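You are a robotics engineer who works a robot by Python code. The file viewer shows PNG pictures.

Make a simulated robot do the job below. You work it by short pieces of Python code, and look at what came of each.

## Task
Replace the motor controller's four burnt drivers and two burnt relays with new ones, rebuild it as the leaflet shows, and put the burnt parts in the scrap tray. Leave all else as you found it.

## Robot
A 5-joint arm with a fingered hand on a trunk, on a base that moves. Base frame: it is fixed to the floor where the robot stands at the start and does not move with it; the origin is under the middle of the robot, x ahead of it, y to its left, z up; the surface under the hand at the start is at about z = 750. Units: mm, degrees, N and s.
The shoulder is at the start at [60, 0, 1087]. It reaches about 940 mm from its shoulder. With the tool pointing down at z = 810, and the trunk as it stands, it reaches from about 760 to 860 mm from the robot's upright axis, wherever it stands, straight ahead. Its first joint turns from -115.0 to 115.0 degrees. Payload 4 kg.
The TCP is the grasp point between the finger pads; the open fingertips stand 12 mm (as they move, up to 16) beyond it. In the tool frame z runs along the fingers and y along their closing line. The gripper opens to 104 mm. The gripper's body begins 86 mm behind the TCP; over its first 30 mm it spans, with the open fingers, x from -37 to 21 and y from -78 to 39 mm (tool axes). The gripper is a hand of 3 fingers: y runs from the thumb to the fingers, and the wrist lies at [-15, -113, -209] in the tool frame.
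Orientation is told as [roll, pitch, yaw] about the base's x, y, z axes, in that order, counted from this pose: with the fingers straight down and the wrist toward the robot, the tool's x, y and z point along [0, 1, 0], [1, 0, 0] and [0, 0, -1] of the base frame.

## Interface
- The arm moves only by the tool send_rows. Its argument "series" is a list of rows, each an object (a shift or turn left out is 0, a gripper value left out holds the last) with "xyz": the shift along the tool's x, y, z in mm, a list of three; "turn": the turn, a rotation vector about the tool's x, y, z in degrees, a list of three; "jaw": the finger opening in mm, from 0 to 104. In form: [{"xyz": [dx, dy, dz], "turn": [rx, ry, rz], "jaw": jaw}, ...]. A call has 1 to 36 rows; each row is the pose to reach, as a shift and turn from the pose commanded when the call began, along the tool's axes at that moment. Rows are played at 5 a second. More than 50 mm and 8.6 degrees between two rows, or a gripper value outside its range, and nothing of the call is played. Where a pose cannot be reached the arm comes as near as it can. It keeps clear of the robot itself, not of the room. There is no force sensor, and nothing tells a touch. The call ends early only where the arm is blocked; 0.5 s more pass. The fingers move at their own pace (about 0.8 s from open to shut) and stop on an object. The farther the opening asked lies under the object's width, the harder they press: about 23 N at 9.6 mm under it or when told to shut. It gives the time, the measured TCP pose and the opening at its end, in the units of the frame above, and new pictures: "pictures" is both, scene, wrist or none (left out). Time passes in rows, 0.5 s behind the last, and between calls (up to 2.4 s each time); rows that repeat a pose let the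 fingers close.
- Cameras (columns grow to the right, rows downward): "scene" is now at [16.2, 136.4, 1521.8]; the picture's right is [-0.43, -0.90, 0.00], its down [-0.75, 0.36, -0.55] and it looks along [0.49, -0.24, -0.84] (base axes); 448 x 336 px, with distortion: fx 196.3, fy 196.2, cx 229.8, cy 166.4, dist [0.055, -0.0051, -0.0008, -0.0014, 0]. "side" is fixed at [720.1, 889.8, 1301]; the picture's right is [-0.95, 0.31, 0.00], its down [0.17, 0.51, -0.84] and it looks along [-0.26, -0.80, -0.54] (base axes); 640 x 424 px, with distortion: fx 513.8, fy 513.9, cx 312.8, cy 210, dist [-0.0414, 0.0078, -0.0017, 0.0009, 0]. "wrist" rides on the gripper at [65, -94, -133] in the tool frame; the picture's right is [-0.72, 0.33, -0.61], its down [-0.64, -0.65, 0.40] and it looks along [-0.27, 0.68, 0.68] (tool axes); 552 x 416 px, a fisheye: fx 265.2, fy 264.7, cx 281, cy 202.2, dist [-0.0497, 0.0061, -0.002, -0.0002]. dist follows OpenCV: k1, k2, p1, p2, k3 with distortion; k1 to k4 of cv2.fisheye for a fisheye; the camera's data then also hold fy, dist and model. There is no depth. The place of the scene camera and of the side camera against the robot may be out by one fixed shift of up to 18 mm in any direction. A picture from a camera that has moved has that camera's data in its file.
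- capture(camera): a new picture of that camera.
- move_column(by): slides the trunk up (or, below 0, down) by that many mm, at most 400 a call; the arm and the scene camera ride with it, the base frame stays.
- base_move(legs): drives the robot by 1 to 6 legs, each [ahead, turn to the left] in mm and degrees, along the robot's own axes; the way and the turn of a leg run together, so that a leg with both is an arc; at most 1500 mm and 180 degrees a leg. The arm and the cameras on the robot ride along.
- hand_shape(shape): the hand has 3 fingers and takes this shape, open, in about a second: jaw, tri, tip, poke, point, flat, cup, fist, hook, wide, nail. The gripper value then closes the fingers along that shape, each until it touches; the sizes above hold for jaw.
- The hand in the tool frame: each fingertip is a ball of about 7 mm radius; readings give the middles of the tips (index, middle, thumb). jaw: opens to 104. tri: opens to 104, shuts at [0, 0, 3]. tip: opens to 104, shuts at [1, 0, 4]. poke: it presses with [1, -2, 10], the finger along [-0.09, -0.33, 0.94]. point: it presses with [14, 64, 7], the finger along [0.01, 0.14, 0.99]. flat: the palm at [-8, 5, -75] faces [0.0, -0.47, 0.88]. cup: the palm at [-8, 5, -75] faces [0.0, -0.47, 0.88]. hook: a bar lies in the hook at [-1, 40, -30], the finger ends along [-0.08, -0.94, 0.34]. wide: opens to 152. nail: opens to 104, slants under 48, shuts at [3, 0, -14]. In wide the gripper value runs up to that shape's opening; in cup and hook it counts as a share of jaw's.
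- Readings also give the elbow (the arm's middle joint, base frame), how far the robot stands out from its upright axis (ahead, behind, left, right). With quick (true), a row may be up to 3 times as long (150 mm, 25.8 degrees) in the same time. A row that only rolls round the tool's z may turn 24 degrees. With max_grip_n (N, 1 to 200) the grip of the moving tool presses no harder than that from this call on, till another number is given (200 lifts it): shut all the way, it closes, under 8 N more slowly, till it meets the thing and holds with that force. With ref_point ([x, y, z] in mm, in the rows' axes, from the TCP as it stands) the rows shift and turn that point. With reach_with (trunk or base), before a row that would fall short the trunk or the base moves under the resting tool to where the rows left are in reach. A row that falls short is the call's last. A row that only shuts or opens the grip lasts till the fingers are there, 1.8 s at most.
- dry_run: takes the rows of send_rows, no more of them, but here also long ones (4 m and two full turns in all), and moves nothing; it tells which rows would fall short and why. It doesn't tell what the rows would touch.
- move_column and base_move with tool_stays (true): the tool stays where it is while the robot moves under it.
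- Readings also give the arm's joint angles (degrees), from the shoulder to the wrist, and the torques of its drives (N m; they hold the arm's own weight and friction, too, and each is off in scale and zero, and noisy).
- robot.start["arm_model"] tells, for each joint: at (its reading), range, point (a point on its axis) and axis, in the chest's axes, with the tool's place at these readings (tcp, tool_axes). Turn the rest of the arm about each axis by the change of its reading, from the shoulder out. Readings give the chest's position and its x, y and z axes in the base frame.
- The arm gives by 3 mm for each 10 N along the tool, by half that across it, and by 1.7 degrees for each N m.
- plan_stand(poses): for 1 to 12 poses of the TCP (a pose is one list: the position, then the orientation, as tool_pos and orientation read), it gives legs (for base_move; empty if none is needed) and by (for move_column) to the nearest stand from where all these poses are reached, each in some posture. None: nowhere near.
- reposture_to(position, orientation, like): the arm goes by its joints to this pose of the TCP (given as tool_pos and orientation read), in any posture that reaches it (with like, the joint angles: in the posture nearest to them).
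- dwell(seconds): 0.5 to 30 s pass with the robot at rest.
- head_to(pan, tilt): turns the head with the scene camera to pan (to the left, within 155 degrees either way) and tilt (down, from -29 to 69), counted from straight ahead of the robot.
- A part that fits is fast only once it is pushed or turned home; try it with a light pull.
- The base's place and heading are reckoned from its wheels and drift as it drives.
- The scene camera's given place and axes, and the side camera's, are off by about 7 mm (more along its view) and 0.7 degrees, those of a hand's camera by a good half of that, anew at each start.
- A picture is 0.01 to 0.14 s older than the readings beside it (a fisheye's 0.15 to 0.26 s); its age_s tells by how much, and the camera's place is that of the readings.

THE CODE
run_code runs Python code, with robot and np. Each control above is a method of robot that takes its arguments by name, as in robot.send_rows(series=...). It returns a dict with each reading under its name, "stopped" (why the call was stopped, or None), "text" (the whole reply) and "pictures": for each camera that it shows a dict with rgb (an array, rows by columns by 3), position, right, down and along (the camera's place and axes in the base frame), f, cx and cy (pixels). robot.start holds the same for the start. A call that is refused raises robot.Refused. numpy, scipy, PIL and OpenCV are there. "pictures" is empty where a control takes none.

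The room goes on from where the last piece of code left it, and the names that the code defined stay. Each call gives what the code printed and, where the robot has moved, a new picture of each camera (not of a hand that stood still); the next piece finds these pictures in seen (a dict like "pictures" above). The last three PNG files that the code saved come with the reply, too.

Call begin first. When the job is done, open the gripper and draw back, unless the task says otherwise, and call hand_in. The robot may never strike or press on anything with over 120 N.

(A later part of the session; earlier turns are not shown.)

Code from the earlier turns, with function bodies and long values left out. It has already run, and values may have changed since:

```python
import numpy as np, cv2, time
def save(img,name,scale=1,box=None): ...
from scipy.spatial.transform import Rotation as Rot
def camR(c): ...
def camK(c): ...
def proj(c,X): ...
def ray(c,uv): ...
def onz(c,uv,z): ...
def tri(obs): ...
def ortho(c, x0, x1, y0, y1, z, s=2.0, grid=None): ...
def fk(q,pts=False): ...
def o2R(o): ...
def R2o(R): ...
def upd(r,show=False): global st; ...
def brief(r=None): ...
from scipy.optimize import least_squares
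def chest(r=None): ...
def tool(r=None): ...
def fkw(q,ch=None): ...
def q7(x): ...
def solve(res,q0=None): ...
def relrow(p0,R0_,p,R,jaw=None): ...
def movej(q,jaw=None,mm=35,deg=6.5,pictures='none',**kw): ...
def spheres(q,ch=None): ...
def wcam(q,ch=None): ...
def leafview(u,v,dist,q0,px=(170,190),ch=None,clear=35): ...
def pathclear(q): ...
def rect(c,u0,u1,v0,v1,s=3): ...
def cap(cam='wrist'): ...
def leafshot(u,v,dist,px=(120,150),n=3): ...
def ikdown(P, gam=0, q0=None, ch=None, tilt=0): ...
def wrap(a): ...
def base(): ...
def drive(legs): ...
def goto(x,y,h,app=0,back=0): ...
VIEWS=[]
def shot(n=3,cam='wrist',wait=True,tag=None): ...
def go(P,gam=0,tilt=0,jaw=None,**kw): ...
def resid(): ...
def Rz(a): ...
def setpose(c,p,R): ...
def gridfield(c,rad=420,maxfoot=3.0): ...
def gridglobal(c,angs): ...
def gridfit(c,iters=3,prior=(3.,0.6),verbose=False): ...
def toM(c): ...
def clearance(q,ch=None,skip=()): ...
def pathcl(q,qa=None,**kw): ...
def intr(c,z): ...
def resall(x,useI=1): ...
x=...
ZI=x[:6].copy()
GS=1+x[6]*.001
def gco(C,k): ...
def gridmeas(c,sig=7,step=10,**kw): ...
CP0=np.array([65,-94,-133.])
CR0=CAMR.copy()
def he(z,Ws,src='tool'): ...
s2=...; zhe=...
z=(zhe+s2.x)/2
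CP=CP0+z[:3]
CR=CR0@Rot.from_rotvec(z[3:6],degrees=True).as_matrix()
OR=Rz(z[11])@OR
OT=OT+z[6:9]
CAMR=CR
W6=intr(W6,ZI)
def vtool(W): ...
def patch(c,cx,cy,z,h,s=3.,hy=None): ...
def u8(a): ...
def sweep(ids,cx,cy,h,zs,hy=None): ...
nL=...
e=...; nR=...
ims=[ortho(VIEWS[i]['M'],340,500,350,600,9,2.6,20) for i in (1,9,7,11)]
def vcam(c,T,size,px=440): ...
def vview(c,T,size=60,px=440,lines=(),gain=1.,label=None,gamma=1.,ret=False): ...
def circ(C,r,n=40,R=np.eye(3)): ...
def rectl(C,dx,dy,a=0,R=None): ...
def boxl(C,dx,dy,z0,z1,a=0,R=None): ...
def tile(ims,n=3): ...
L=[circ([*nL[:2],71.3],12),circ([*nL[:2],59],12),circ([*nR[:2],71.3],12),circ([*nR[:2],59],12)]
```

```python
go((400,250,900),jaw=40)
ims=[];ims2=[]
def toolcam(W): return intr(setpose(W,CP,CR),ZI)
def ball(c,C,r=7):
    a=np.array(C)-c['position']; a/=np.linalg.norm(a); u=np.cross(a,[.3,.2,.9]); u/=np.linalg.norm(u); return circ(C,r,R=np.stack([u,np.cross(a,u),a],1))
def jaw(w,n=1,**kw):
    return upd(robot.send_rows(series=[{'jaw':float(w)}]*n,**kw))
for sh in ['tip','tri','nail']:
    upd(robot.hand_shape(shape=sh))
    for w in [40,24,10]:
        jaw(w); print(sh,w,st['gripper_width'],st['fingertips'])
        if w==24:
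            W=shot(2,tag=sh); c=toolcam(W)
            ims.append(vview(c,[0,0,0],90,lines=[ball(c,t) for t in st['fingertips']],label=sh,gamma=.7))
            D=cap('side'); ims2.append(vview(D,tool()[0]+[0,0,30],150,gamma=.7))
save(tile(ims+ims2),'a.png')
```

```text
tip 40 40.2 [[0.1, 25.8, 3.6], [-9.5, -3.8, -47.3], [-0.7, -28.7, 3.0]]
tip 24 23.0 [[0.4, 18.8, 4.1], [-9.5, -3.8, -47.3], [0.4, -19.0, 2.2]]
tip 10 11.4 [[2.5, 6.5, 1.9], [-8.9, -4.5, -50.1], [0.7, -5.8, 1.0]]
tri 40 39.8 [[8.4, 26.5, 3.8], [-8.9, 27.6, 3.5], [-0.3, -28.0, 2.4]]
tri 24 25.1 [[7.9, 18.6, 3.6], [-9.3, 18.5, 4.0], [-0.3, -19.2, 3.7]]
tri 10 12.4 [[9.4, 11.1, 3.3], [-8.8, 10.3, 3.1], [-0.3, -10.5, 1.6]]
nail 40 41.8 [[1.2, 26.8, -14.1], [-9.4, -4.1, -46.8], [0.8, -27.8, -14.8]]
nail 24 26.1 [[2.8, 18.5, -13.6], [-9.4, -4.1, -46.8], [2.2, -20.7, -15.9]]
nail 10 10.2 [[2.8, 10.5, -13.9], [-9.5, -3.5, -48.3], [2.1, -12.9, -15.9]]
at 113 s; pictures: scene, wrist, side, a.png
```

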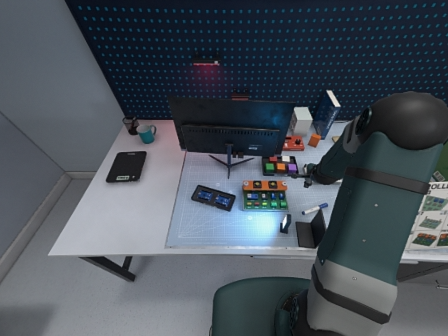

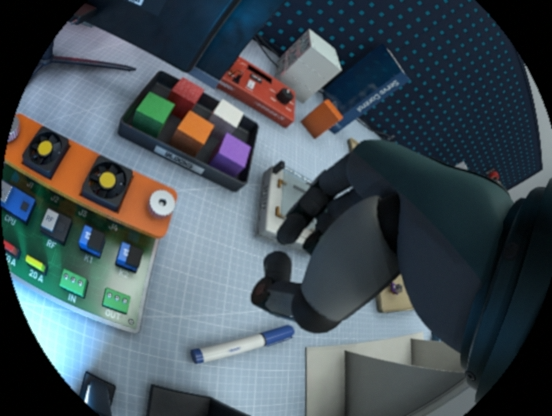

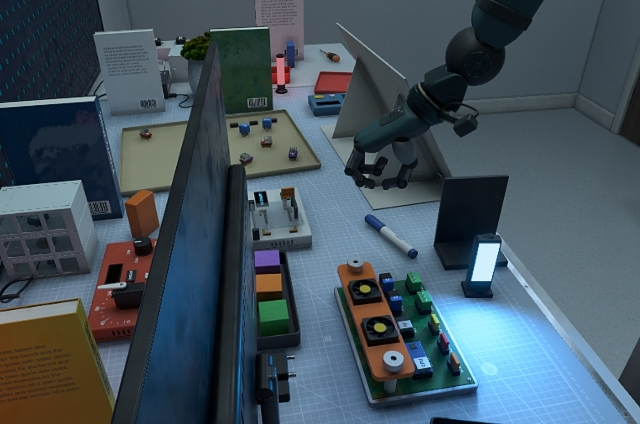

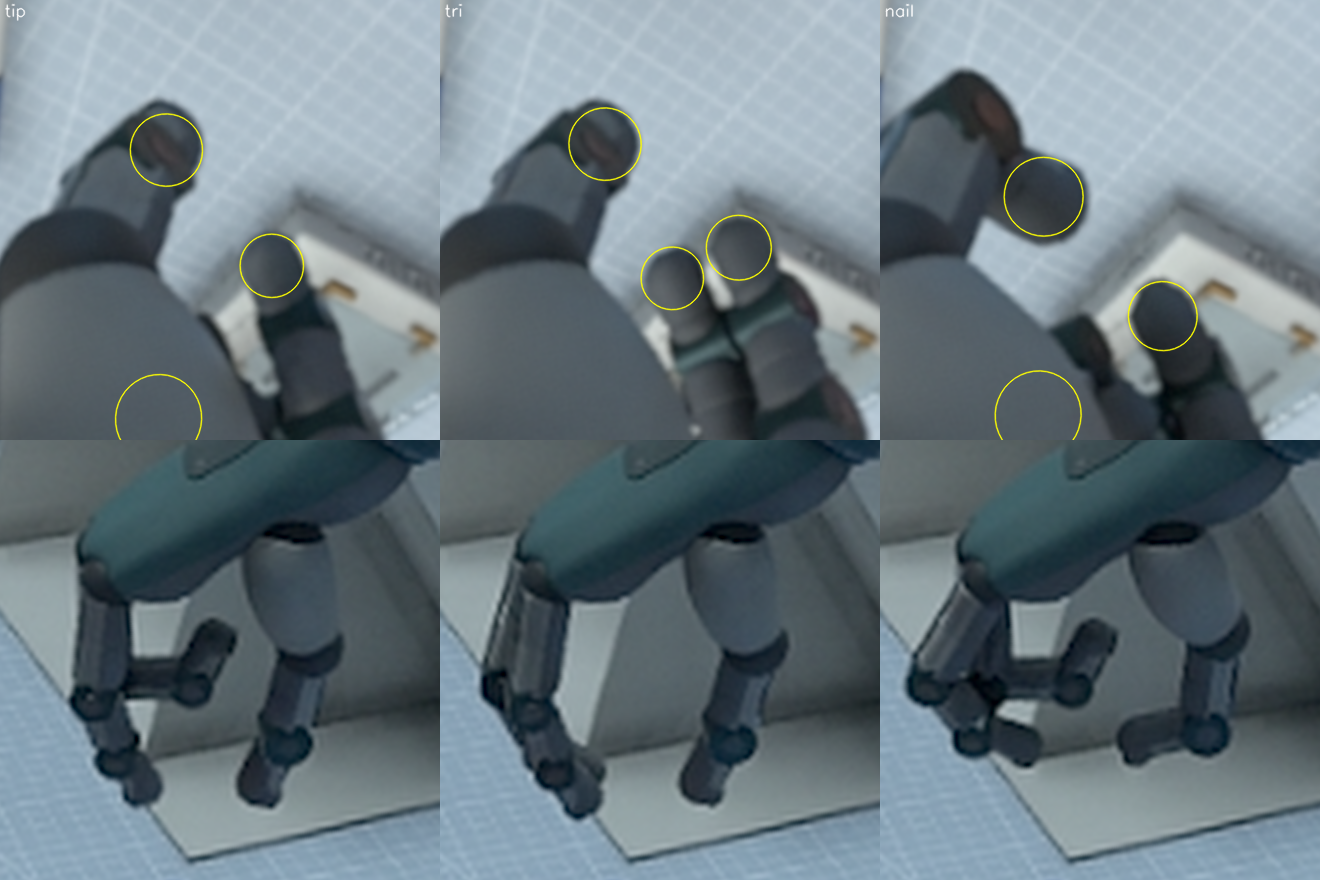

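```python
class S: pass
G=S()
def chM():
    c,C=chest(); return OR@c+OT,OR@C
def resync():
    G.q=np.array(st['joint angles'],float); c,C=chM(); yaw=np.degrees(np.arctan2(C[1,0],C[0,0])); G.c=c; G.C=Rz(yaw); G.dp=np.zeros(3); G.dR=np.eye(3)
def pred(q=None):
    p,R=fk(G.q if q is None else q); return G.c+G.C@p+G.dp,G.dR@G.C@R
def measM():
    p,R=fkw(st['joint angles']); return OR@p+OT,OR@R
def angs(R):
    # yaw of the closing line, lean about it, tilt of it
    return np.array([np.degrees(np.arctan2(R[1,1],R[0,1])),np.degrees(np.arcsin(R[2,0]/np.hypot(R[2,0],R[2,2]))),np.degrees(np.arcsin(R[2,1]))])
def ikM(P,gam=0,tilt=0,q0=None,ref=(0,0,0)):
    P=np.array(P,float); ref=np.array(ref,float)
    def res(q):
        p,R=pred(q); return np.r_[p+R@ref-P,300*(R[2,1]-np.sin(np.radians(tilt))),300*(np.arctan2(R[2,0],-R[2,2])-np.radians(gam))]
    q,f=solve(res,G.q if q0 is None else q0)
    assert np.abs(f).max()<.3,('unreachable',P,q,f)
    return q
def runq(qs,jaws=None,**kw):
    r=None
    for i in range(0,len(qs),36):
        p0,Ra=fk(G.q); part=qs[i:i+36]
        rows=[relrow(p0,Ra,*fk(q),None if jaws is None else jaws[i+k]) for k,q in enumerate(part)]
        r=upd(robot.send_rows(series=rows,**kw)); G.q=np.array(part[-1])
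        if r['stopped']:
            print(r['text']); resync(); return r
    return r
def line(P,gam=0,tilt=0,step=25,dstep=5,ref=(0,0,0),q0=None):
    q=G.q if q0 is None else q0
    p,R=pred(q); p=p+R@np.array(ref,float); a=angs(R); P=np.array(P,float)
    n=int(np.ceil(max(np.linalg.norm(P-p)/step,abs(gam-a[1])*1.7/dstep,abs(tilt-a[2])/dstep,1e-6)))
    while True:
        qs=[]; qq=q
        for i in range(1,n+1):
            t=i/n; qq=ikM(p+(P-p)*t,a[1]+(gam-a[1])*t,a[2]+(tilt-a[2])*t,qq,ref); qs.append(qq)
        Rs=[fk(k)[1] for k in [q]+qs]
        if max(np.degrees(Rot.from_matrix(Rs[i].T@Rs[i+1]).magnitude()) for i in range(n))<8: return qs
        n=int(n*1.3)+1
def mv(P,gam=0,tilt=0,step=25,jaw=None,ref=(0,0,0),dstep=5,**kw):
    qs=line(P,gam,tilt,step,dstep,ref); return runq(qs,None if jaw is None else [jaw]*len(qs),**kw)
def look(n=2,tag=None,glob=False,update=True,quiet=False,wait=True):
    global OR,OT
    W=shot(n,tag=tag,wait=wait); p,R=measM(); c=intr(setpose(W,p+R@CP,R@CR),ZI)
    if glob:
        Rc,t,info=gridglobal(c,np.arange(-4,4,.1)); print('global',info); c=setpose(c,Rc@c['position']+t,Rc@camR(c))
    cc,info=gridfit(c,iters=3 if glob else 2,prior=(1.5,.3) if not glob else (3,.6)); W['M']=cc; W['info']=info
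    pv,Rv=vtool(W); W['p'],W['R']=pv,Rv
    if glob:
        dy=Rot.from_matrix(Rv@R.T).as_rotvec(degrees=True)[2]; Rc=Rz(dy); OT=Rc@(OT-p)+pv; OR=Rc@OR; resync()
    pp,Rp=pred(); W['err']=pv-pp
    if not quiet: print('#%d'%W['id'],'tool',pv,'ang',angs(Rv),'err',pv-pp,'w',st['gripper_width'],'| n',info['n'],info.get('med'),info.get('inl'),info.get('dx'))
    if update: G.dp=G.dp+pv-pp; G.dR=Rv@Rp.T@G.dR
    return W
upd(robot.hand_shape(shape='tip')); jaw(36)
resync()
mv([420,340,120]); look()
P0=np.array([420,340,120.]); mv(P0); look(); mv(P0); look()
for d in [(.3,0,0),(.6,0,0),(.9,0,0),(.6,0,0),(0,0,0),(0,.3,0),(0,.6,0),(0,.9,0),(0,.6,0),(0,0,0),(0,0,-.5),(0,0,-1),(0,0,-3),(0,0,0)]:
    mv(P0+d); print(d,end=' '); look(update=False)
print(G.q,st['joint angles'])
```

```text
#15 tool [419.99 338.34 121.48] ang [-14.37  -0.13   0.23] err [-0.01 -1.66  1.48] w 35.5 | n 1250 0.103 0.96 [-0.92 -0.53  0.3   0.04 -0.05 -0.05]
#16 tool [419.96 339.39 120.56] ang [-14.35  -0.07   0.26] err [-0.04 -0.61  0.56] w 35.5 | n 1264 0.109 0.96 [-0.93 -0.46  0.84  0.03 -0.09 -0.05]
#17 tool [419.84 339.41 120.49] ang [-14.29  -0.11  -0.22] err [-0.16 -0.59  0.49] w 35.5 | n 1256 0.107 0.96 [-0.97 -0.46  0.82 -0.01 -0.09  0.01]
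(0.3, 0, 0) #18 tool [420.51 340.13 119.8 ] ang [-14.66   0.2   -0.31] err [ 0.21  0.13 -0.2 ] w 35.5 | n 1254 0.105 0.96 [-1.28  0.1   0.31  0.02 -0.01  0.04]
(0.6, 0, 0) #19 tool [421.5  340.12 118.73] ang [-14.64   0.22  -0.29] err [ 0.9   0.12 -1.27] w 35.5 | n 1251 0.108 0.96 [-0.87 -0.64  0.96  0.01 -0.13 -0.03]
(0.9, 0, 0) #20 tool [421.51 340.11 118.73] ang [-14.64   0.22  -0.29] err [ 0.61  0.11 -1.27] w 35.5 | n 1243 0.109 0.96 [-0.85 -0.65  0.96  0.01 -0.12 -0.04]
(0.6, 0, 0) #21 tool [420.78 340.22 119.32] ang [-14.65   0.21  -0.32] err [ 0.18  0.22 -0.68] w 35.5 | n 1256 0.116 0.96 [-0.77  0.13  0.55  0.04  0.01  0.06]
(0, 0, 0) #22 tool [420.08 341.2  119.84] ang [-14.61   0.26  -0.3 ] err [ 0.08  1.2  -0.16] w 35.5 | n 1247 0.112 0.96 [-0.81 -0.13  0.95 -0.   -0.11  0.07]
(0, 0.3, 0) #23 tool [420.07 341.21 119.89] ang [-14.62   0.25  -0.29] err [ 0.07  0.91 -0.11] w 35.5 | n 1257 0.118 0.97 [-0.82 -0.09  1.   -0.02 -0.12  0.07]
(0, 0.6, 0) #24 tool [419.13 341.23 119.83] ang [-14.63   0.24  -0.3 ] err [-0.87  0.63 -0.17] w 35.5 | n 1247 0.116 0.96 [-0.71 -0.25  0.82  0.03 -0.12 -0.02]
(0, 0.9, 0) #25 tool [419.13 341.23 119.81] ang [-14.63   0.24  -0.29] err [-0.87  0.33 -0.19] w 35.5 | n 1261 0.11 0.97 [-0.71 -0.24  0.82  0.02 -0.13 -0.02]
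(0, 0.6, 0) #26 tool [420.13 341.26 119.68] ang [-14.61   0.25  -0.29] err [ 0.13  0.66 -0.32] w 35.5 | n 1249 0.113 0.96 [-0.76 -0.04  0.8  -0.02 -0.13  0.07]
(0, 0, 0) #27 tool [420.21 340.22 119.59] ang [-14.65   0.22  -0.31] err [ 0.21  0.22 -0.41] w 35.5 | n 1257 0.112 0.96 [-1.06  0.    0.42  0.04 -0.    0.06]
(0, 0, -0.5) #28 tool [420.2  340.26 119.6 ] ang [-14.65   0.21  -0.3 ] err [0.2  0.26 0.1 ] w 35.5 | n 1257 0.107 0.96 [-1.08  0.06  0.43  0.03 -0.02  0.06]
(0, 0, -1) #29 tool [420.19 340.27 118.54] ang [-14.65   0.21  -0.29] err [ 0.19  0.27 -0.46] w 35.5 | n 1242 0.116 0.97 [-1.32  0.14  0.58  0.02 -0.03  0.06]
(0, 0, -3) #30 tool [420.27 339.35 116.48] ang [-14.68   0.17  -0.29] err [ 0.27 -0.65 -0.52] w 35.5 | n 1235 0.117 0.96 [-1.03  0.18  0.45  0.04 -0.02  0.05]
(0, 0, 0) #31 tool [421.31 339.35 120.36] ang [-14.67   0.19  -0.29] err [ 1.31 -0.65  0.36] w 35.5 | n 1261 0.105 0.96 [-0.74 -0.5   0.72  0.03 -0.13 -0.04]
[ 14.55  43.64   0.   114.97   0.   -15.36   0.5 ] [14.8, 43.5, 0.0, 114.5, 0.0, -14.6, 0.2]
at 132 s; pictures: scene, wrist, side
```

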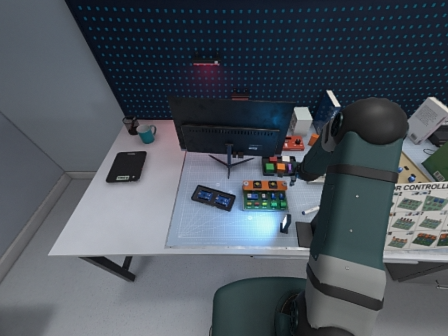

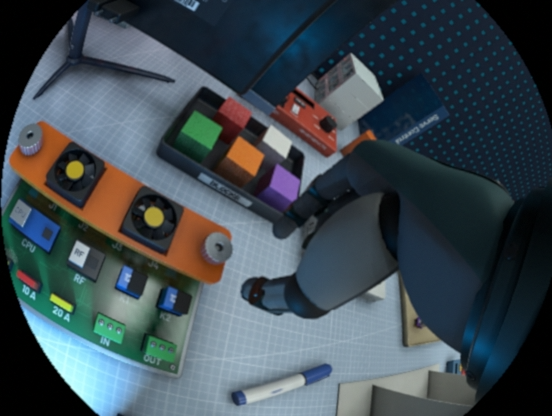

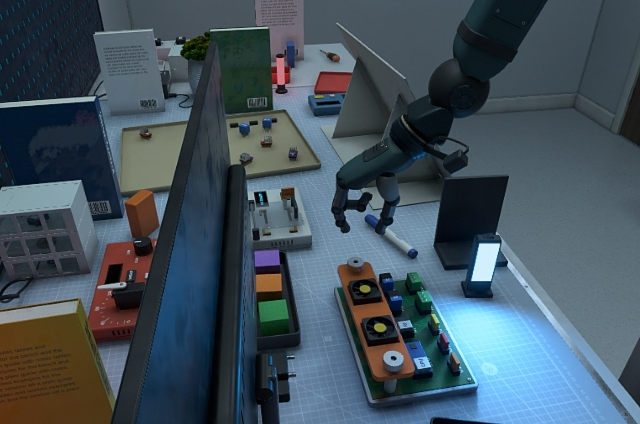

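```python
Dd=shot(3,cam='side',wait=False); c=setpose(Dd,OR@Dd['position']+OT,OR@camR(Dd))
# coarse alignment on the two nuts, then on the grid
pts=np.array([[*nL[:2],70.4],[*nR[:2],70.4],[436,488,67],[435,417,67]]); uvs=np.array([[786/2,716/2],[710/2,524/2],[760/2,655/2],[730/2,577/2]])-.25
def adj(c,y): return setpose(c,c['position']+y[:3],Rot.from_rotvec(y[3:],degrees=True).as_matrix()@camR(c))
s=least_squares(lambda y:np.r_[(proj(adj(c,y),pts)-uvs).ravel()/.7,y[:3]/10,y[3:]/.7],np.zeros(6)); print(s.x,s.fun)
c=adj(c,s.x)
save(ortho(c,150,600,100,650,0,2,50),'a.png')
cc,info=gridfit(c,iters=5,prior=(8,.7)); print(info,proj(cc,pts)-uvs)
SIDE=cc
mv([380,330,200]); mv([300,330,230]); Wa=look()
mv([330,450,230]); Wb=look()
save(np.hstack([Wa['rgb'],Wb['rgb']]),'b.png',1.3)
for g in (-45,-35,0,35,45):
    q=ikM([*nR[:2],68],g,0,ref=(.4,0,3.2)); p,R=pred(q); print(g,q,angs(R),'cam',p+R@CP,'wrist',p+R@[-15,-113,-209])
```

```text
[ -4.65 -27.32  -1.47  -0.1    0.14  -0.93] [-0.14  0.42  0.89  0.61 -1.08 -2.55  0.49  1.56 -0.46 -2.73 -0.15 -0.14  0.2  -1.32]
code16:20: RuntimeWarning: overflow encountered in multiply
  det=np.abs(du[...,0]*dv[...,1]-du[...,1]*dv[...,0])+1e-9
code16:20: RuntimeWarning: invalid value encountered in subtract
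  det=np.abs(du[...,0]*dv[...,1]-du[...,1]*dv[...,0])+1e-9
numpy/linalg/_linalg.py:2828: RuntimeWarning: overflow encountered in multiply
  s = (x.conj() * x).real
code16:21: RuntimeWarning: invalid value encountered in divide
  fx=np.linalg.norm(dv,axis=-1)/det; fy=np.linalg.norm(du,axis=-1)/det
numpy/linalg/_linalg.py:2829: RuntimeWarning: overflow encountered in reduce
  return sqrt(add.reduce(s, axis=axis, keepdims=keepdims))
{'n': 466, 'ok': True, 'med': 0.096, 'inl': 0.95, 'dx': array([-0.42, -1.99,  6.  ,  0.4 , -0.27, -0.08]), 'sd': array([0.41, 0.35, 0.26, 0.03, 0.03, 0.02])} [[ 0.37  0.46]
 [ 1.02  0.25]
 [-0.29 -1.72]
 [ 0.78  1.02]]
#33 tool [298.16 328.16 227.74] ang [-20.02   0.07  -0.04] err [-1.84 -1.84 -2.26] w 35.5 | n 1506 0.12 0.97 [-1.53 -0.35  0.28  0.04 -0.08  0.04]
#34 tool [332.31 450.55 231.41] ang [-3.21  0.08  0.05] err [2.31 0.55 1.41] w 35.5 | n 2084 0.117 0.97 [-1.34 -0.61  0.73  0.02 -0.06  0.03]
-45 [  8.    56.74   0.   118.68   0.   -50.8  -58.75] [ 35.24 -45.     0.  ] cam [280.1  419.37 118.5 ] wrist [261.68 407.69 228.94]
-35 [  8.61  53.94   0.   116.55   0.   -39.39 -49.1 ] [ 28.71 -35.     0.  ] cam [293.16 427.   141.71] wrist [282.76 400.66 250.66]
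0 [ 12.14  51.72   0.   110.25   0.   -18.72   0.25] [-12.15  -0.    -0.  ] cam [358.12 438.98 201.33] wrist [320.56 367.97 280.2 ]
35 [ 14.52  56.26   0.   118.06   0.   -43.21  49.51] [-51.73  35.    -0.  ] cam [357.54 414.91 212.74] wrist [258.82 364.76 232.99]
45 [ 14.68  60.12   0.   119.31   0.   -54.79  59.13] [-57.76  45.     0.  ] cam [342.9  409.47 206.06] wrist [237.87 368.98 207.16]
at 138 s; pictures: scene, wrist, side, a.png, b.png
```

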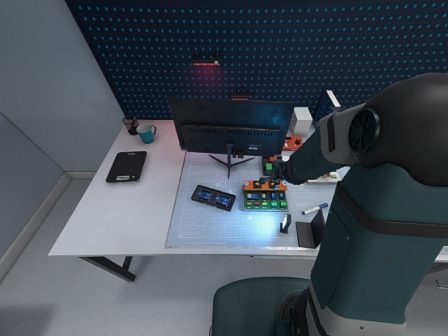

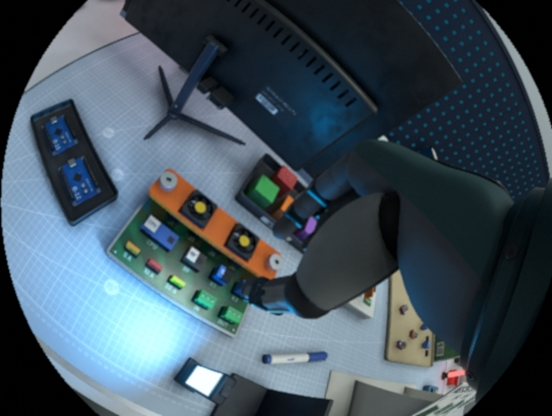

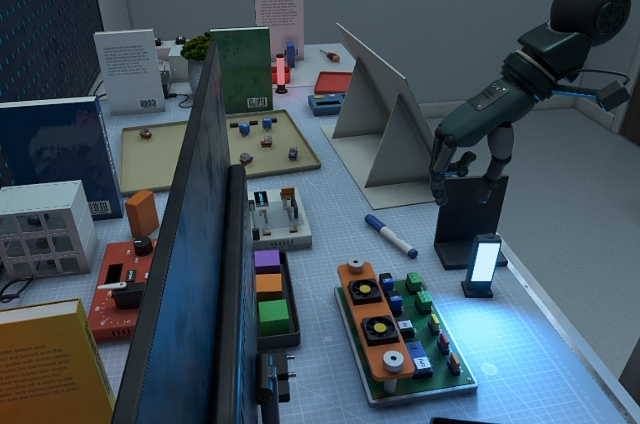

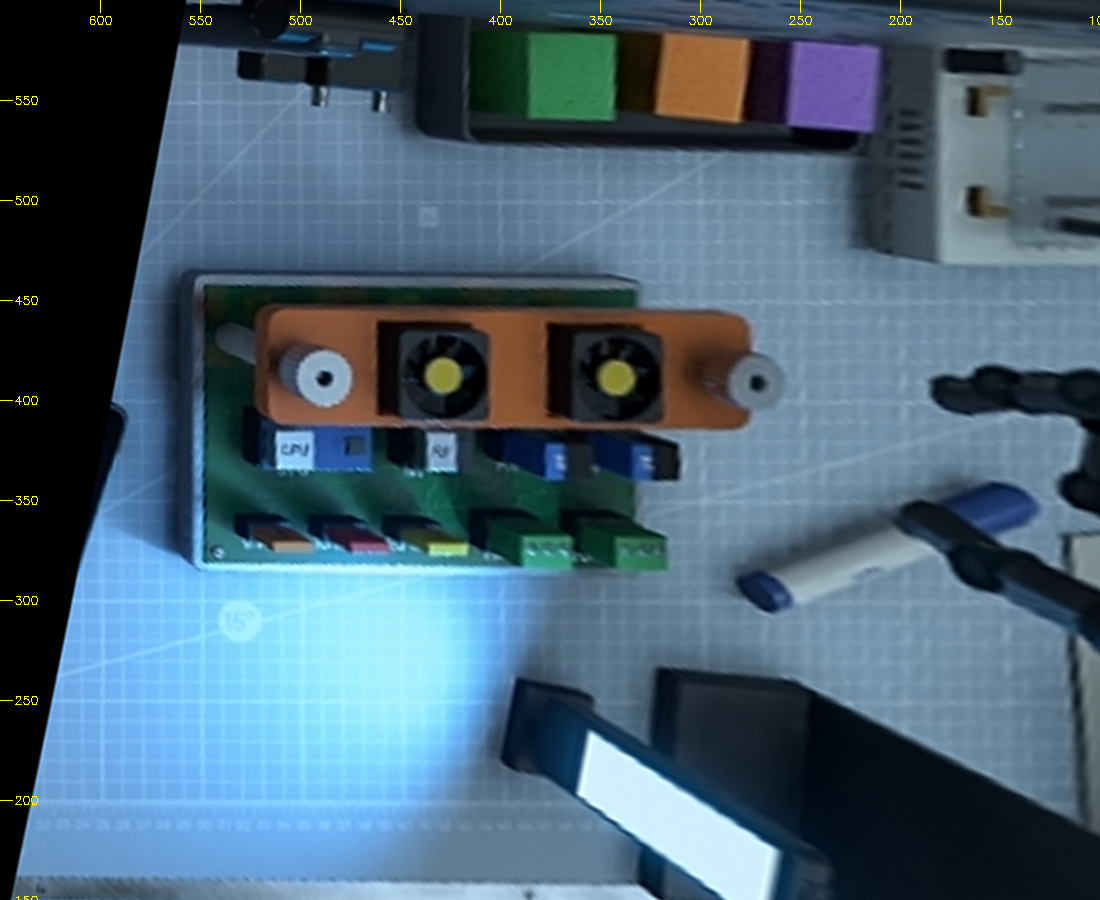

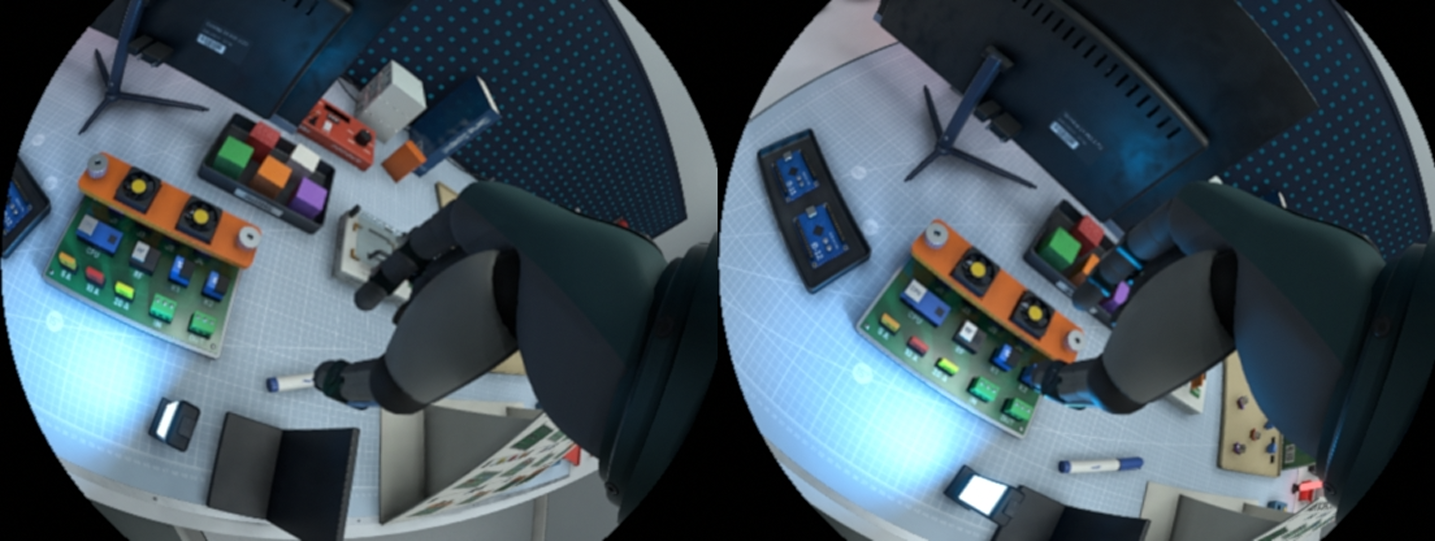

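```python
import warnings; warnings.filterwarnings('ignore')
TIP=np.array([.4,0,3.2])
def side(n=2):
    Ws=[cap('side') for i in range(n)]; c=dict(SIDE); c['rgbf']=np.mean([w['rgb'] for w in Ws],0).astype(np.float32); c['rgb']=u8(c['rgbf']); return c
def servo(P,gam=0,tilt=0,ref=(0,0,0),tol=.6,n=4,step=25,tag=None,**kw):
    for i in range(n):
        mv(P,gam,tilt,step,ref=ref,**kw); W=look(quiet=True,tag=tag); e=W['p']+W['R']@np.array(ref,float)-P
        if np.abs(e).max()<tol: break
    print('#%d servo'%W['id'],np.array(P),'e',e,'ang',angs(W['R']),'it',i+1,'w',st['gripper_width'],'n',W['info']['n'],W['info'].get('inl'))
    return W
def tipsM(W): return [W['p']+W['R']@np.array(t) for t in W['st']['fingertips']]
mv([400,360,150],0,ref=TIP,jaw=38)
W=servo(np.array([*nR[:2],92]),0,ref=TIP); NR0=W
W2=servo(np.array([*nR[:2],85]),35,ref=TIP); D=side()
L=[circ([*nR[:2],70.4],12.1),circ([*nR[:2],70.4],3.2)]
save(tile([vview(W['M'],[*nR[:2],72],70,lines=L),vview(W2['M'],[*nR[:2],72],70,lines=L),vview(D,[*nR[:2],85],130,lines=L+[ball(D,t) for t in tipsM(W2)],gamma=.7)]),'a.png')
```

```text
#37 servo [434.27 359.25  92.  ] e [-0.29 -0.53 -0.02] ang [-11.98  -0.16   0.23] it 3 w 37.4 n 1167 0.97
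#39 servo [434.27 359.25  85.  ] e [-0.33  0.2  -0.08] ang [-51.9   35.07  -0.04] it 2 w 37.4 n 778 0.94
at 148 s; pictures: scene, wrist, side, a.png
```

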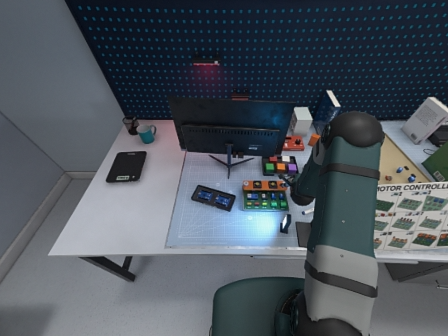

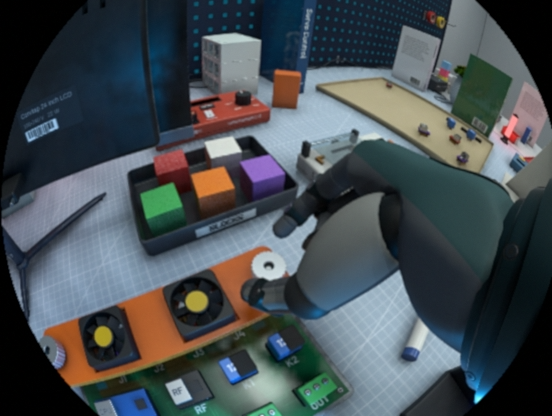

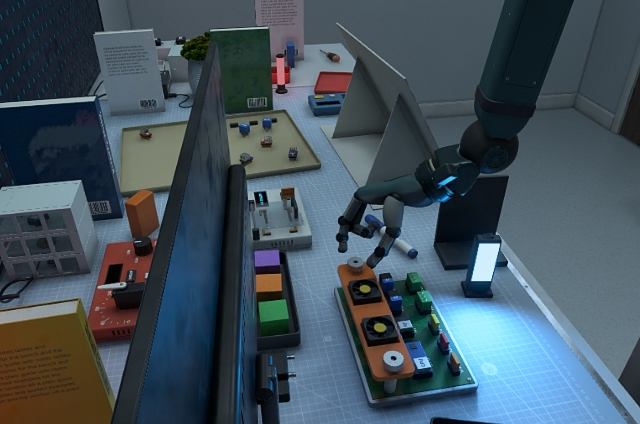

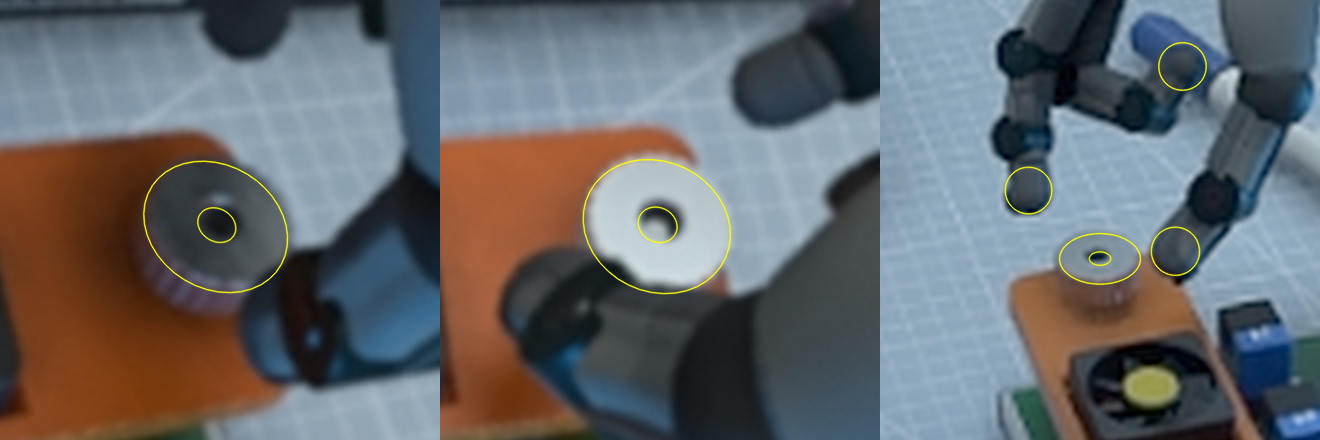

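```python
from scipy.ndimage import map_coordinates
def samp(c,uv):
    if 'lin' not in c:
        a=c.get('rgbf',c['rgb']).astype(np.float32); c['lin']=a
    uv=np.asarray(uv,np.float32)
    return np.stack([map_coordinates(c['lin'][...,k],[uv[...,1],uv[...,0]],order=3,prefilter=False,mode='nearest') for k in range(3)],-1)
def seg(A,B,d=1.,m=1.):
    A=np.array(A,float);B=np.array(B,float); L=np.linalg.norm(B-A); return A,B
def lin(A,B,n):
    t=((np.arange(n)+.5)/n)[:,None]; A=np.array(A,float); B=np.array(B,float); return A+(B-A)*t,np.tile((B-A)/np.linalg.norm(B-A),(n,1))
def arc(C,r,n=36,a0=0,a1=360,R=np.eye(3)):
    t=np.radians(a0+(a1-a0)*(np.arange(n)+.5)/n); return np.array(C)+np.stack([r*np.cos(t),r*np.sin(t),0*t],1)@R.T,np.stack([-np.sin(t),np.cos(t),0*t],1)@R.T
def cat(L): return np.vstack([l[0] for l in L]),np.vstack([l[1] for l in L])
def edgefit(cams,model,x0,sig,rngs=(3,1.5,1.),thr=3.,feat=None,ret=False):
    x0=np.array(x0,float); x=x0.copy(); sig=np.array(sig,float)
    for rng in rngs:
        obs=[]
        for c in cams:
            X,T=model(x,c); uv=proj(c,X); t=proj(c,X+T*.1)-uv; t/=np.linalg.norm(t,axis=1)[:,None]+1e-9; n=np.stack([-t[:,1],t[:,0]],1)
            ss=np.arange(-rng-.5,rng+.51,.1); I=samp(c,uv[:,None]+n[:,None]*ss[None,:,None])
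            if feat is not None: I=feat(I)
            g=np.linalg.norm(I[:,10:]-I[:,:-10],axis=-1); s_=ss[5:-5]
            k=np.argmax(g,1); gm=g[np.arange(len(g)),k]
            ok=(k>0)&(k<len(s_)-1)&(gm>thr)&(uv[:,0]>3)&(uv[:,1]>3)&(uv[:,0]<c['rgb'].shape[1]-4)&(uv[:,1]<c['rgb'].shape[0]-4)
            if c['model']=='fisheye': ok&=np.hypot(uv[:,0]-281,uv[:,1]-202)<272
            obs.append((uv+n*s_[k][:,None],n,ok*np.minimum(gm/20,1)))
        def res(x):
            return np.concatenate([((proj(c,model(x,c)[0])-o[0])*o[1]).sum(1)*o[2]/.3 for c,o in zip(cams,obs)]+[(x-x0)/sig])
        s=least_squares(res,x,loss='cauchy',f_scale=max(1,rng/1.2)); x=s.x
    w=np.concatenate([o[2] for o in obs]); r=s.fun[:len(w)][w>0]*.3/w[w>0]
    info=dict(n=len(r),of=len(w),med=round(float(np.median(np.abs(r))),2) if len(r) else None,sd=np.round(np.sqrt(np.diag(np.linalg.pinv(s.jac.T@s.jac))),2))
    return x,info
def nutmodel(x,c): return cat([arc(x[:3],x[3],48),arc(x[:3],x[4],16)])
for nm,n0,ids in [('R',nR,[2,9,10,11,15,33,34,37,39]),('L',nL,[0,1,2,3,4,5,6,7,9,15,33,34])]:
    x,info=edgefit([VIEWS[i]['M'] for i in ids],nutmodel,[*n0[:2],70.4,12.1,3.2],[2,2,2,1,1]); print(nm,x,info)
    print([np.round(edgefit([VIEWS[i]['M']],nutmodel,x,[2,2,.001,.001,.001])[0][:2]-x[:2],2).tolist() for i in ids])
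    if nm=='R': NR=x[:3].copy()
    else: NL=x[:3].copy()
def platemodel(x,c):
    C=x[:3]; R=Rz(x[3]); a,b=x[4]/2,x[5]/2; f=lambda u,v:C+R@[u,v,0]
    return cat([lin(f(a,-b+8),f(a,b-8),60),lin(f(a-8,b),f(-a+8,b),15),lin(f(a-8,-b),f(-a+8,-b),15),lin(f(-a,-b+8),f(-a,b-8),60)])
x,info=edgefit([VIEWS[i]['M'] for i in [0,1,2,3,4,5,6,7,9,10,11,15,33,34]],platemodel,[*((NL+NR)/2)[:2],60.4,-.7,52,214],[2,2,2,1,3,3],rngs=(4,2,1)); print(x,info); PL0=x.copy()
print(np.linalg.norm(NL-NR),np.degrees(np.arctan2(-(NL-NR)[0],(NL-NR)[1])))
L=[rectl(x[:3],x[4],x[5],x[3]),circ(NL,12),circ(NR,12)]
save(tile([vview(VIEWS[i]['M'],[410,452,40],260,660,lines=L) for i in (9,34)],2),'a.png')
```

```text
R [434.47 358.62  71.33  12.02   3.31] {'n': 524, 'of': 576, 'med': 0.21, 'sd': array([0.05, 0.05, 0.1 , 0.02, 0.04])}
[[-0.24, -0.09], [0.07, 0.09], [0.01, 0.06], [-0.01, -0.01], [-0.03, -0.09], [-0.23, -0.01], [-0.18, 0.01], [0.15, -0.05], [0.12, 0.14]]
L [436.43 545.98  71.32  12.26   3.32] {'n': 623, 'of': 768, 'med': 0.23, 'sd': array([0.06, 0.03, 0.1 , 0.03, 0.04])}
[[0.07, -0.1], [-0.1, 0.08], [0.15, -0.06], [0.13, 0.01], [0.0, 0.0], [-0.06, -0.02], [0.04, 0.14], [0.01, -0.06], [-0.37, -0.19], [0.08, -0.07], [-0.49, -0.1], [-0.13, -0.08]]
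[434.53 452.4   57.2   -0.64  54.21 215.43] {'n': 1102, 'of': 2100, 'med': 0.14, 'sd': array([0.04, 0.04, 0.08, 0.01, 0.04, 0.09])}
187.3722982152435 -0.6013616526545533
at 148 s; pictures: a.png
```

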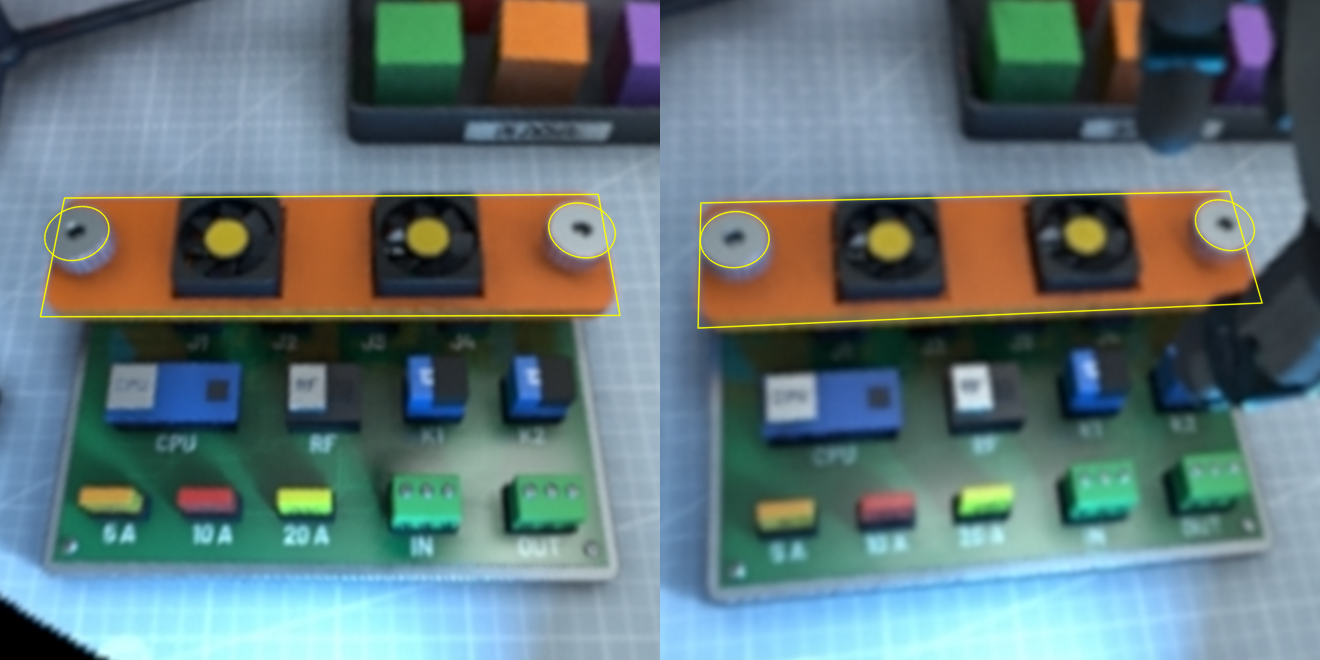

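```python
W=servo(np.array([*NR[:2],69.]),35,ref=TIP,step=4)
jaw(0,max_grip_n=10); W2=look(update=False); print(st['fingertips']); print(np.array(tipsM(W2))-NR); D=side()
L=[circ(NR,12.1),circ(NR,3.2)]
save(tile([vview(W['M'],NR,70,lines=L),vview(W2['M'],NR,70,lines=L),vview(D,NR,100,lines=L,gamma=.7)]),'a.png')
```

```text
#42 servo [434.47 358.62  69.  ] e [ 0.33 -0.27 -0.22] ang [-51.94  35.03  -0.02] it 3 w 37.4 n 707 0.95
#43 tool [433.28 356.75  70.8 ] ang [-51.98  35.    -0.04] err [ 0.19 -0.26 -0.37] w 21.3 | n 710 0.113 0.93 [-0.99 -0.23  0.14 -0.03 -0.01  0.  ]
[[0.3, 16.6, 4.5], [-9.1, -3.8, -54.3], [0.2, -17.0, 3.4]]
[[ 11.26 -13.2   -4.06]
 [-33.92 -22.67  38.73]
 [ -9.99  12.83  -3.19]]
at 154 s; pictures: scene, wrist, side, a.png
```

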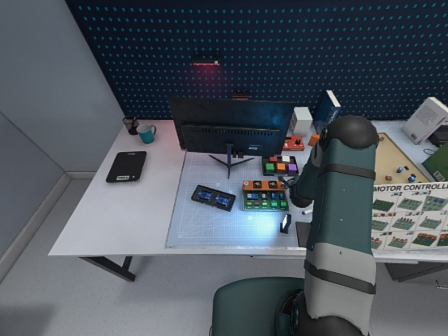

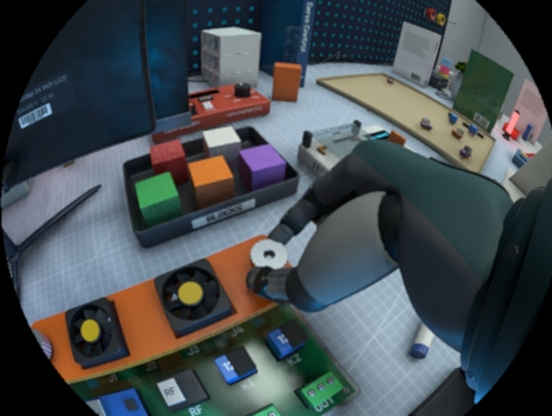

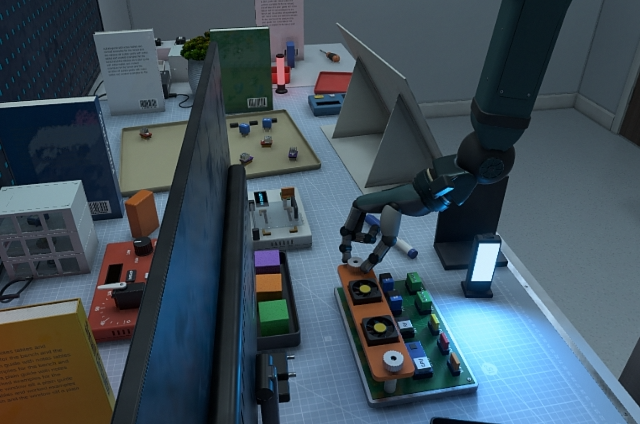

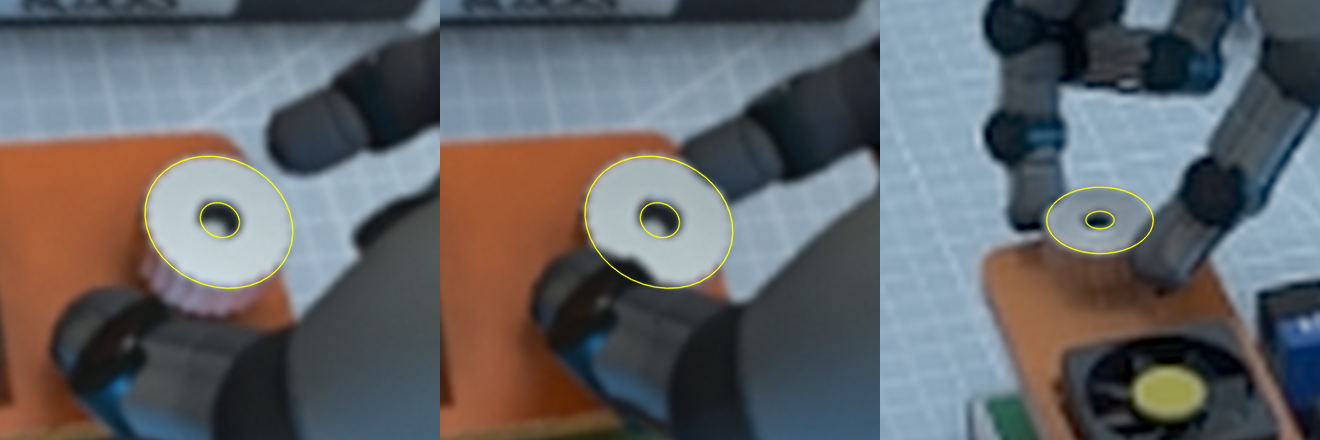

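```python
def nutfit(W,C,D=None,sig=(.3,.3,3)):
    x,info=edgefit([W['M']]+([D] if D else []),nutmodel,[*C,12.1,3.3],[*sig,.01,.01],rngs=(2,1.2)); return x[:3],info
def knurl(c,C):
    t=np.radians(np.arange(0,360,1.)); X=np.array(C)+np.stack([11.9*np.cos(t),11.9*np.sin(t),0*t],1)
    I=samp(c,proj(c,X)).mean(-1); from scipy.ndimage import gaussian_filter1d as gf
    I=np.clip(I-gf(I,6,mode='wrap'),-6,6); F=np.fft.rfft(I); k=18+np.argmax(np.abs(F[18:36])); return k,round(float(-np.degrees(np.angle(F[24]))/24),1),round(float(abs(F[24])/180),2)
print(knurl(W2['M'],NR))
ims=[]
for g in (30,25,10,-10,-30):
    mv([*NR[:2],69.],g,ref=TIP,dstep=4); W=look(update=False); D=side(); x,info=nutfit(W,NR,D); print('   nut',x-NR,info['med'],knurl(W['M'],x),st['fingertips'],st['joint torques'])
    ims.append(vview(W['M'],NR,70,lines=L))
ims.append(vview(D,NR,100,lines=L,gamma=.7))
save(tile(ims),'a.png')
```

```text
(np.int64(24), -0.6, 1.87)
#44 tool [433.6  356.9   71.13] ang [-48.12  30.21   0.15] err [ 0.58 -0.42 -0.44] w 20.7 | n 749 0.112 0.97 [-1.11 -0.37 -0.26  0.02  0.01 -0.03]
   nut [ 0.38 -0.26 -0.37] 0.15 (np.int64(24), -0.8, 2.2) [[0.3, 16.6, 4.5], [-7.8, -3.1, -57.8], [0.1, -17.7, 3.1]] [-0.33, -16.67, -0.11, -4.75, -0.08, -1.13, 0.15]
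#45 tool [434.35 357.76  72.48] ang [-43.29  24.99   0.32] err [1.06 0.38 0.75] w 20.2 | n 794 0.102 0.98 [-0.7  -0.7   0.84 -0.   -0.13 -0.05]
   nut [ 0.34 -0.4  -0.4 ] 0.12 (np.int64(25), 0.5, 1.11) [[-0.4, 17.1, 4.5], [-7.8, -3.1, -57.8], [0.1, -17.7, 3.1]] [0.67, -16.71, -0.22, -4.7, -0.09, -1.2, 0.13]
#46 tool [434.97 358.26  73.49] ang [-25.91   9.91   0.25] err [0.93 0.49 1.41] w 20.0 | n 904 0.105 0.98 [-1.   -0.25  0.53 -0.02 -0.07  0.05]
   nut [ 0.15 -0.24 -0.27] 0.2 (np.int64(23), -3.9, 0.65) [[-1.1, 16.2, 3.6], [-7.8, -3.1, -57.8], [0.6, -18.7, 2.8]] [0.01, -16.72, -0.23, -6.24, -0.06, -1.18, 0.14]
#47 tool [434.87 360.16  73.16] ang [  2.15 -10.12   0.11] err [0.41 1.38 0.94] w 20.6 | n 1011 0.112 0.97 [-0.93  0.19  0.53 -0.06 -0.07  0.09]
   nut [ 0.22 -0.18  0.05] 0.17 (np.int64(23), 5.0, 0.35) [[-1.1, 16.2, 3.6], [-7.8, -3.1, -57.8], [-0.1, -17.2, 2.0]] [1.37, -16.0, -0.19, -5.57, -0.05, -0.88, 0.04]
#48 tool [434.37 361.01  72.54] ang [ 24.59 -30.17   0.12] err [0.43 1.25 0.57] w 19.2 | n 617 0.128 0.91 [-1.    0.24  0.27 -0.01 -0.03 -0.06]
   nut [ 0.21 -0.19  0.2 ] 0.31 (np.int64(18), 2.3, 0.88) [[-0.5, 15.9, 3.6], [-7.8, -3.1, -57.8], [-3.4, -18.1, 2.7]] [0.47, -15.19, -0.09, -4.5, -0.09, -0.58, 0.09]
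at 165 s; pictures: scene, wrist, side, a.png
```

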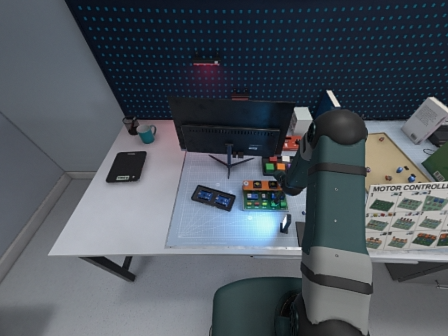

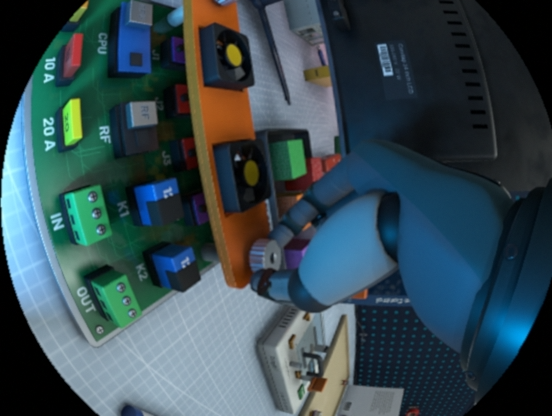

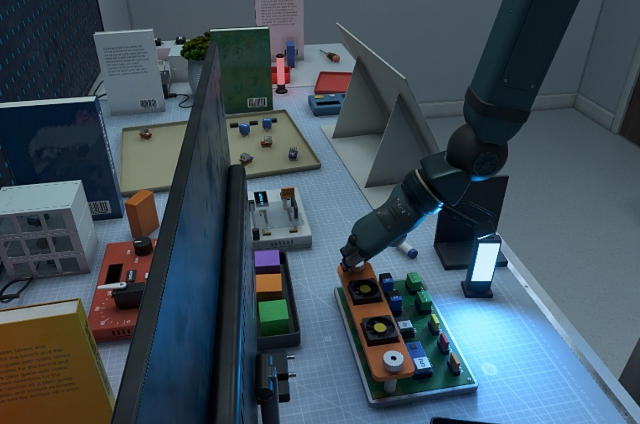

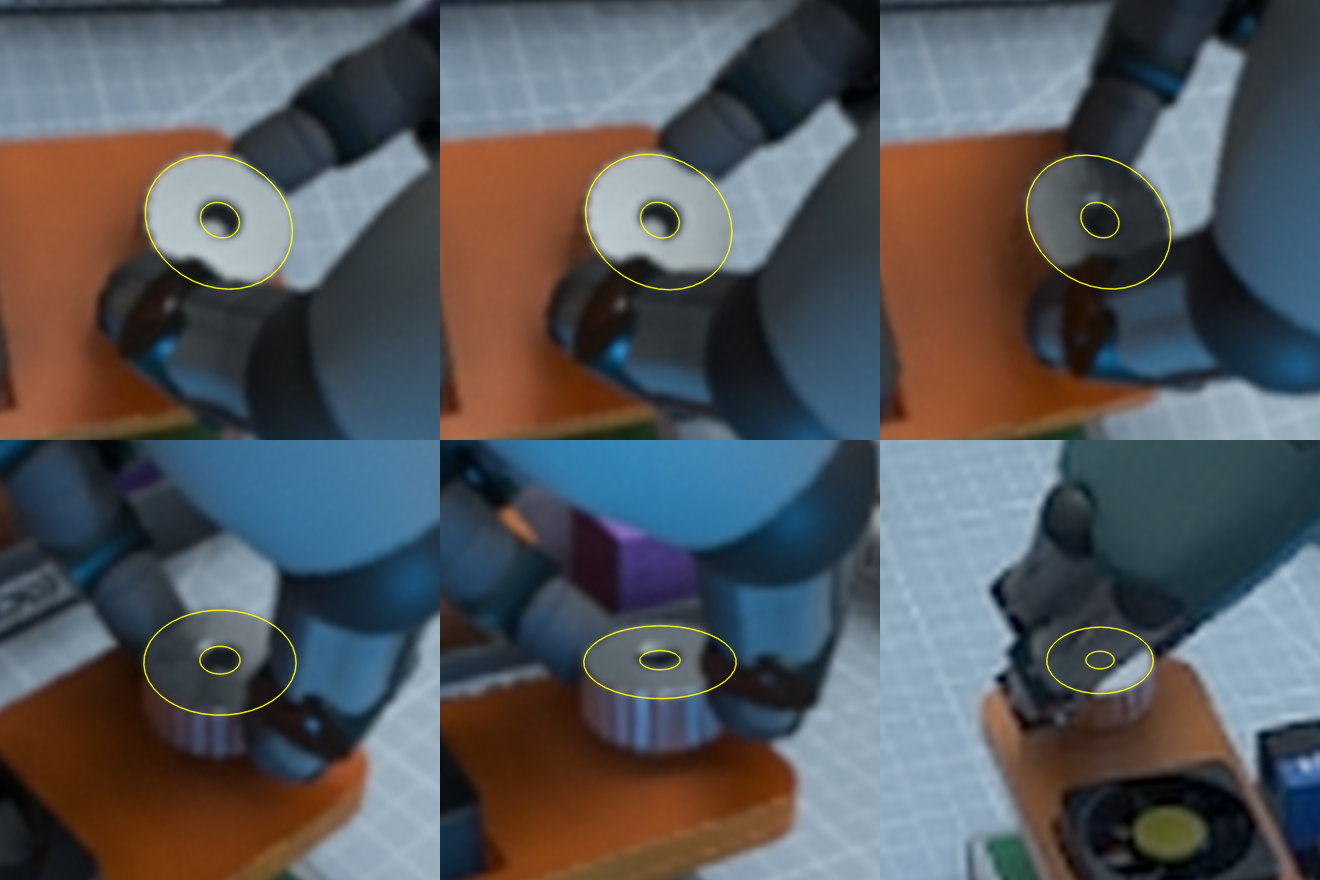

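```python
def nutz(W,C,z0):
    def m(x,c):
        a=np.degrees(np.arctan2(*(c['position']-C)[1::-1]))
        return cat([arc([C[0],C[1],x[0]],12.1,16,a-35,a+35),arc([C[0],C[1],x[0]],12.1,16,a+145,a+215),arc([C[0],C[1],x[0]],3.3,16),arc([C[0],C[1],x[0]-10],12.1,16,a-35,a+35)])
    x,info=edgefit([W['M']],m,[z0],[3],rngs=(2.5,1.5,1)); return round(float(x[0]),2),info['med']
def stroke(C,z,g0,g1,grip=10,dz=0.,opening=38,chk=True):
    mv([*C[:2],z+1.5],g0,ref=TIP,dstep=7)
    W=servo(np.array([*C[:2],z]),g0,ref=TIP,tol=.8,n=2)
    jaw(0,max_grip_n=grip); w0=st['gripper_width']; t0=st['fingertips']
    mv([*C[:2],z+dz],g1,ref=TIP,dstep=4.5); w1=st['gripper_width']; t1=st['fingertips']
    Wh=look(update=False,quiet=True)
    jaw(opening); W=look(update=False,quiet=True); print('  w',w0,w1,'tips',t0[0],t0[2],t1[0],t1[2],'err',Wh['err'],W['err'])
    return Wh,W
jaw(38); W=look(update=False); print(nutz(W,NR,71.8)); ims=[vview(W['M'],NR,50,lines=L)]
zn=71.8
for k in range(2):
    Wh,W=stroke(NR,68.2+.5*k,35,-30); zn,m=nutz(W,NR,zn+.5); print('nut z',zn,m); ims.append(vview(W['M'],NR,50,lines=L))
save(tile(ims),'a.png')
```

```text
#49 tool [434.64 360.65  71.3 ] ang [ 24.67 -30.23   0.07] err [ 0.69  0.89 -0.67] w 39.1 | n 622 0.123 0.93 [-0.74 -0.1   0.34 -0.04 -0.14 -0.05]
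(71.62, 0.21)
#51 servo [434.47 358.62  68.2 ] e [-0.66 -0.63 -0.07] ang [-52.07  35.24   0.13] it 2 w 38.8 n 711 0.95
  w 20.7 20.4 tips [-0.1, 16.2, 4.0] [0.8, -17.6, 2.9] [0.1, 16.4, 3.9] [0.1, -15.4, 2.1] err [ 0.54 -2.47  0.68] [-1.    0.   -0.28]
nut z 71.62 0.18
#55 servo [434.47 358.62  68.7 ] e [0.31 0.34 0.58] ang [-52.17  35.38  -0.11] it 2 w 40.0 n 708 0.95
  w 23.8 21.8 tips [0.1, 17.7, 4.5] [1.0, -18.0, 3.4] [0.2, 17.1, 3.3] [-1.2, -17.0, 1.7] err [ 1.22 -2.77  1.15] [-0.02 -0.69  0.91]
nut z 71.77 0.17
at 197 s; pictures: scene, wrist, side, a.png
```

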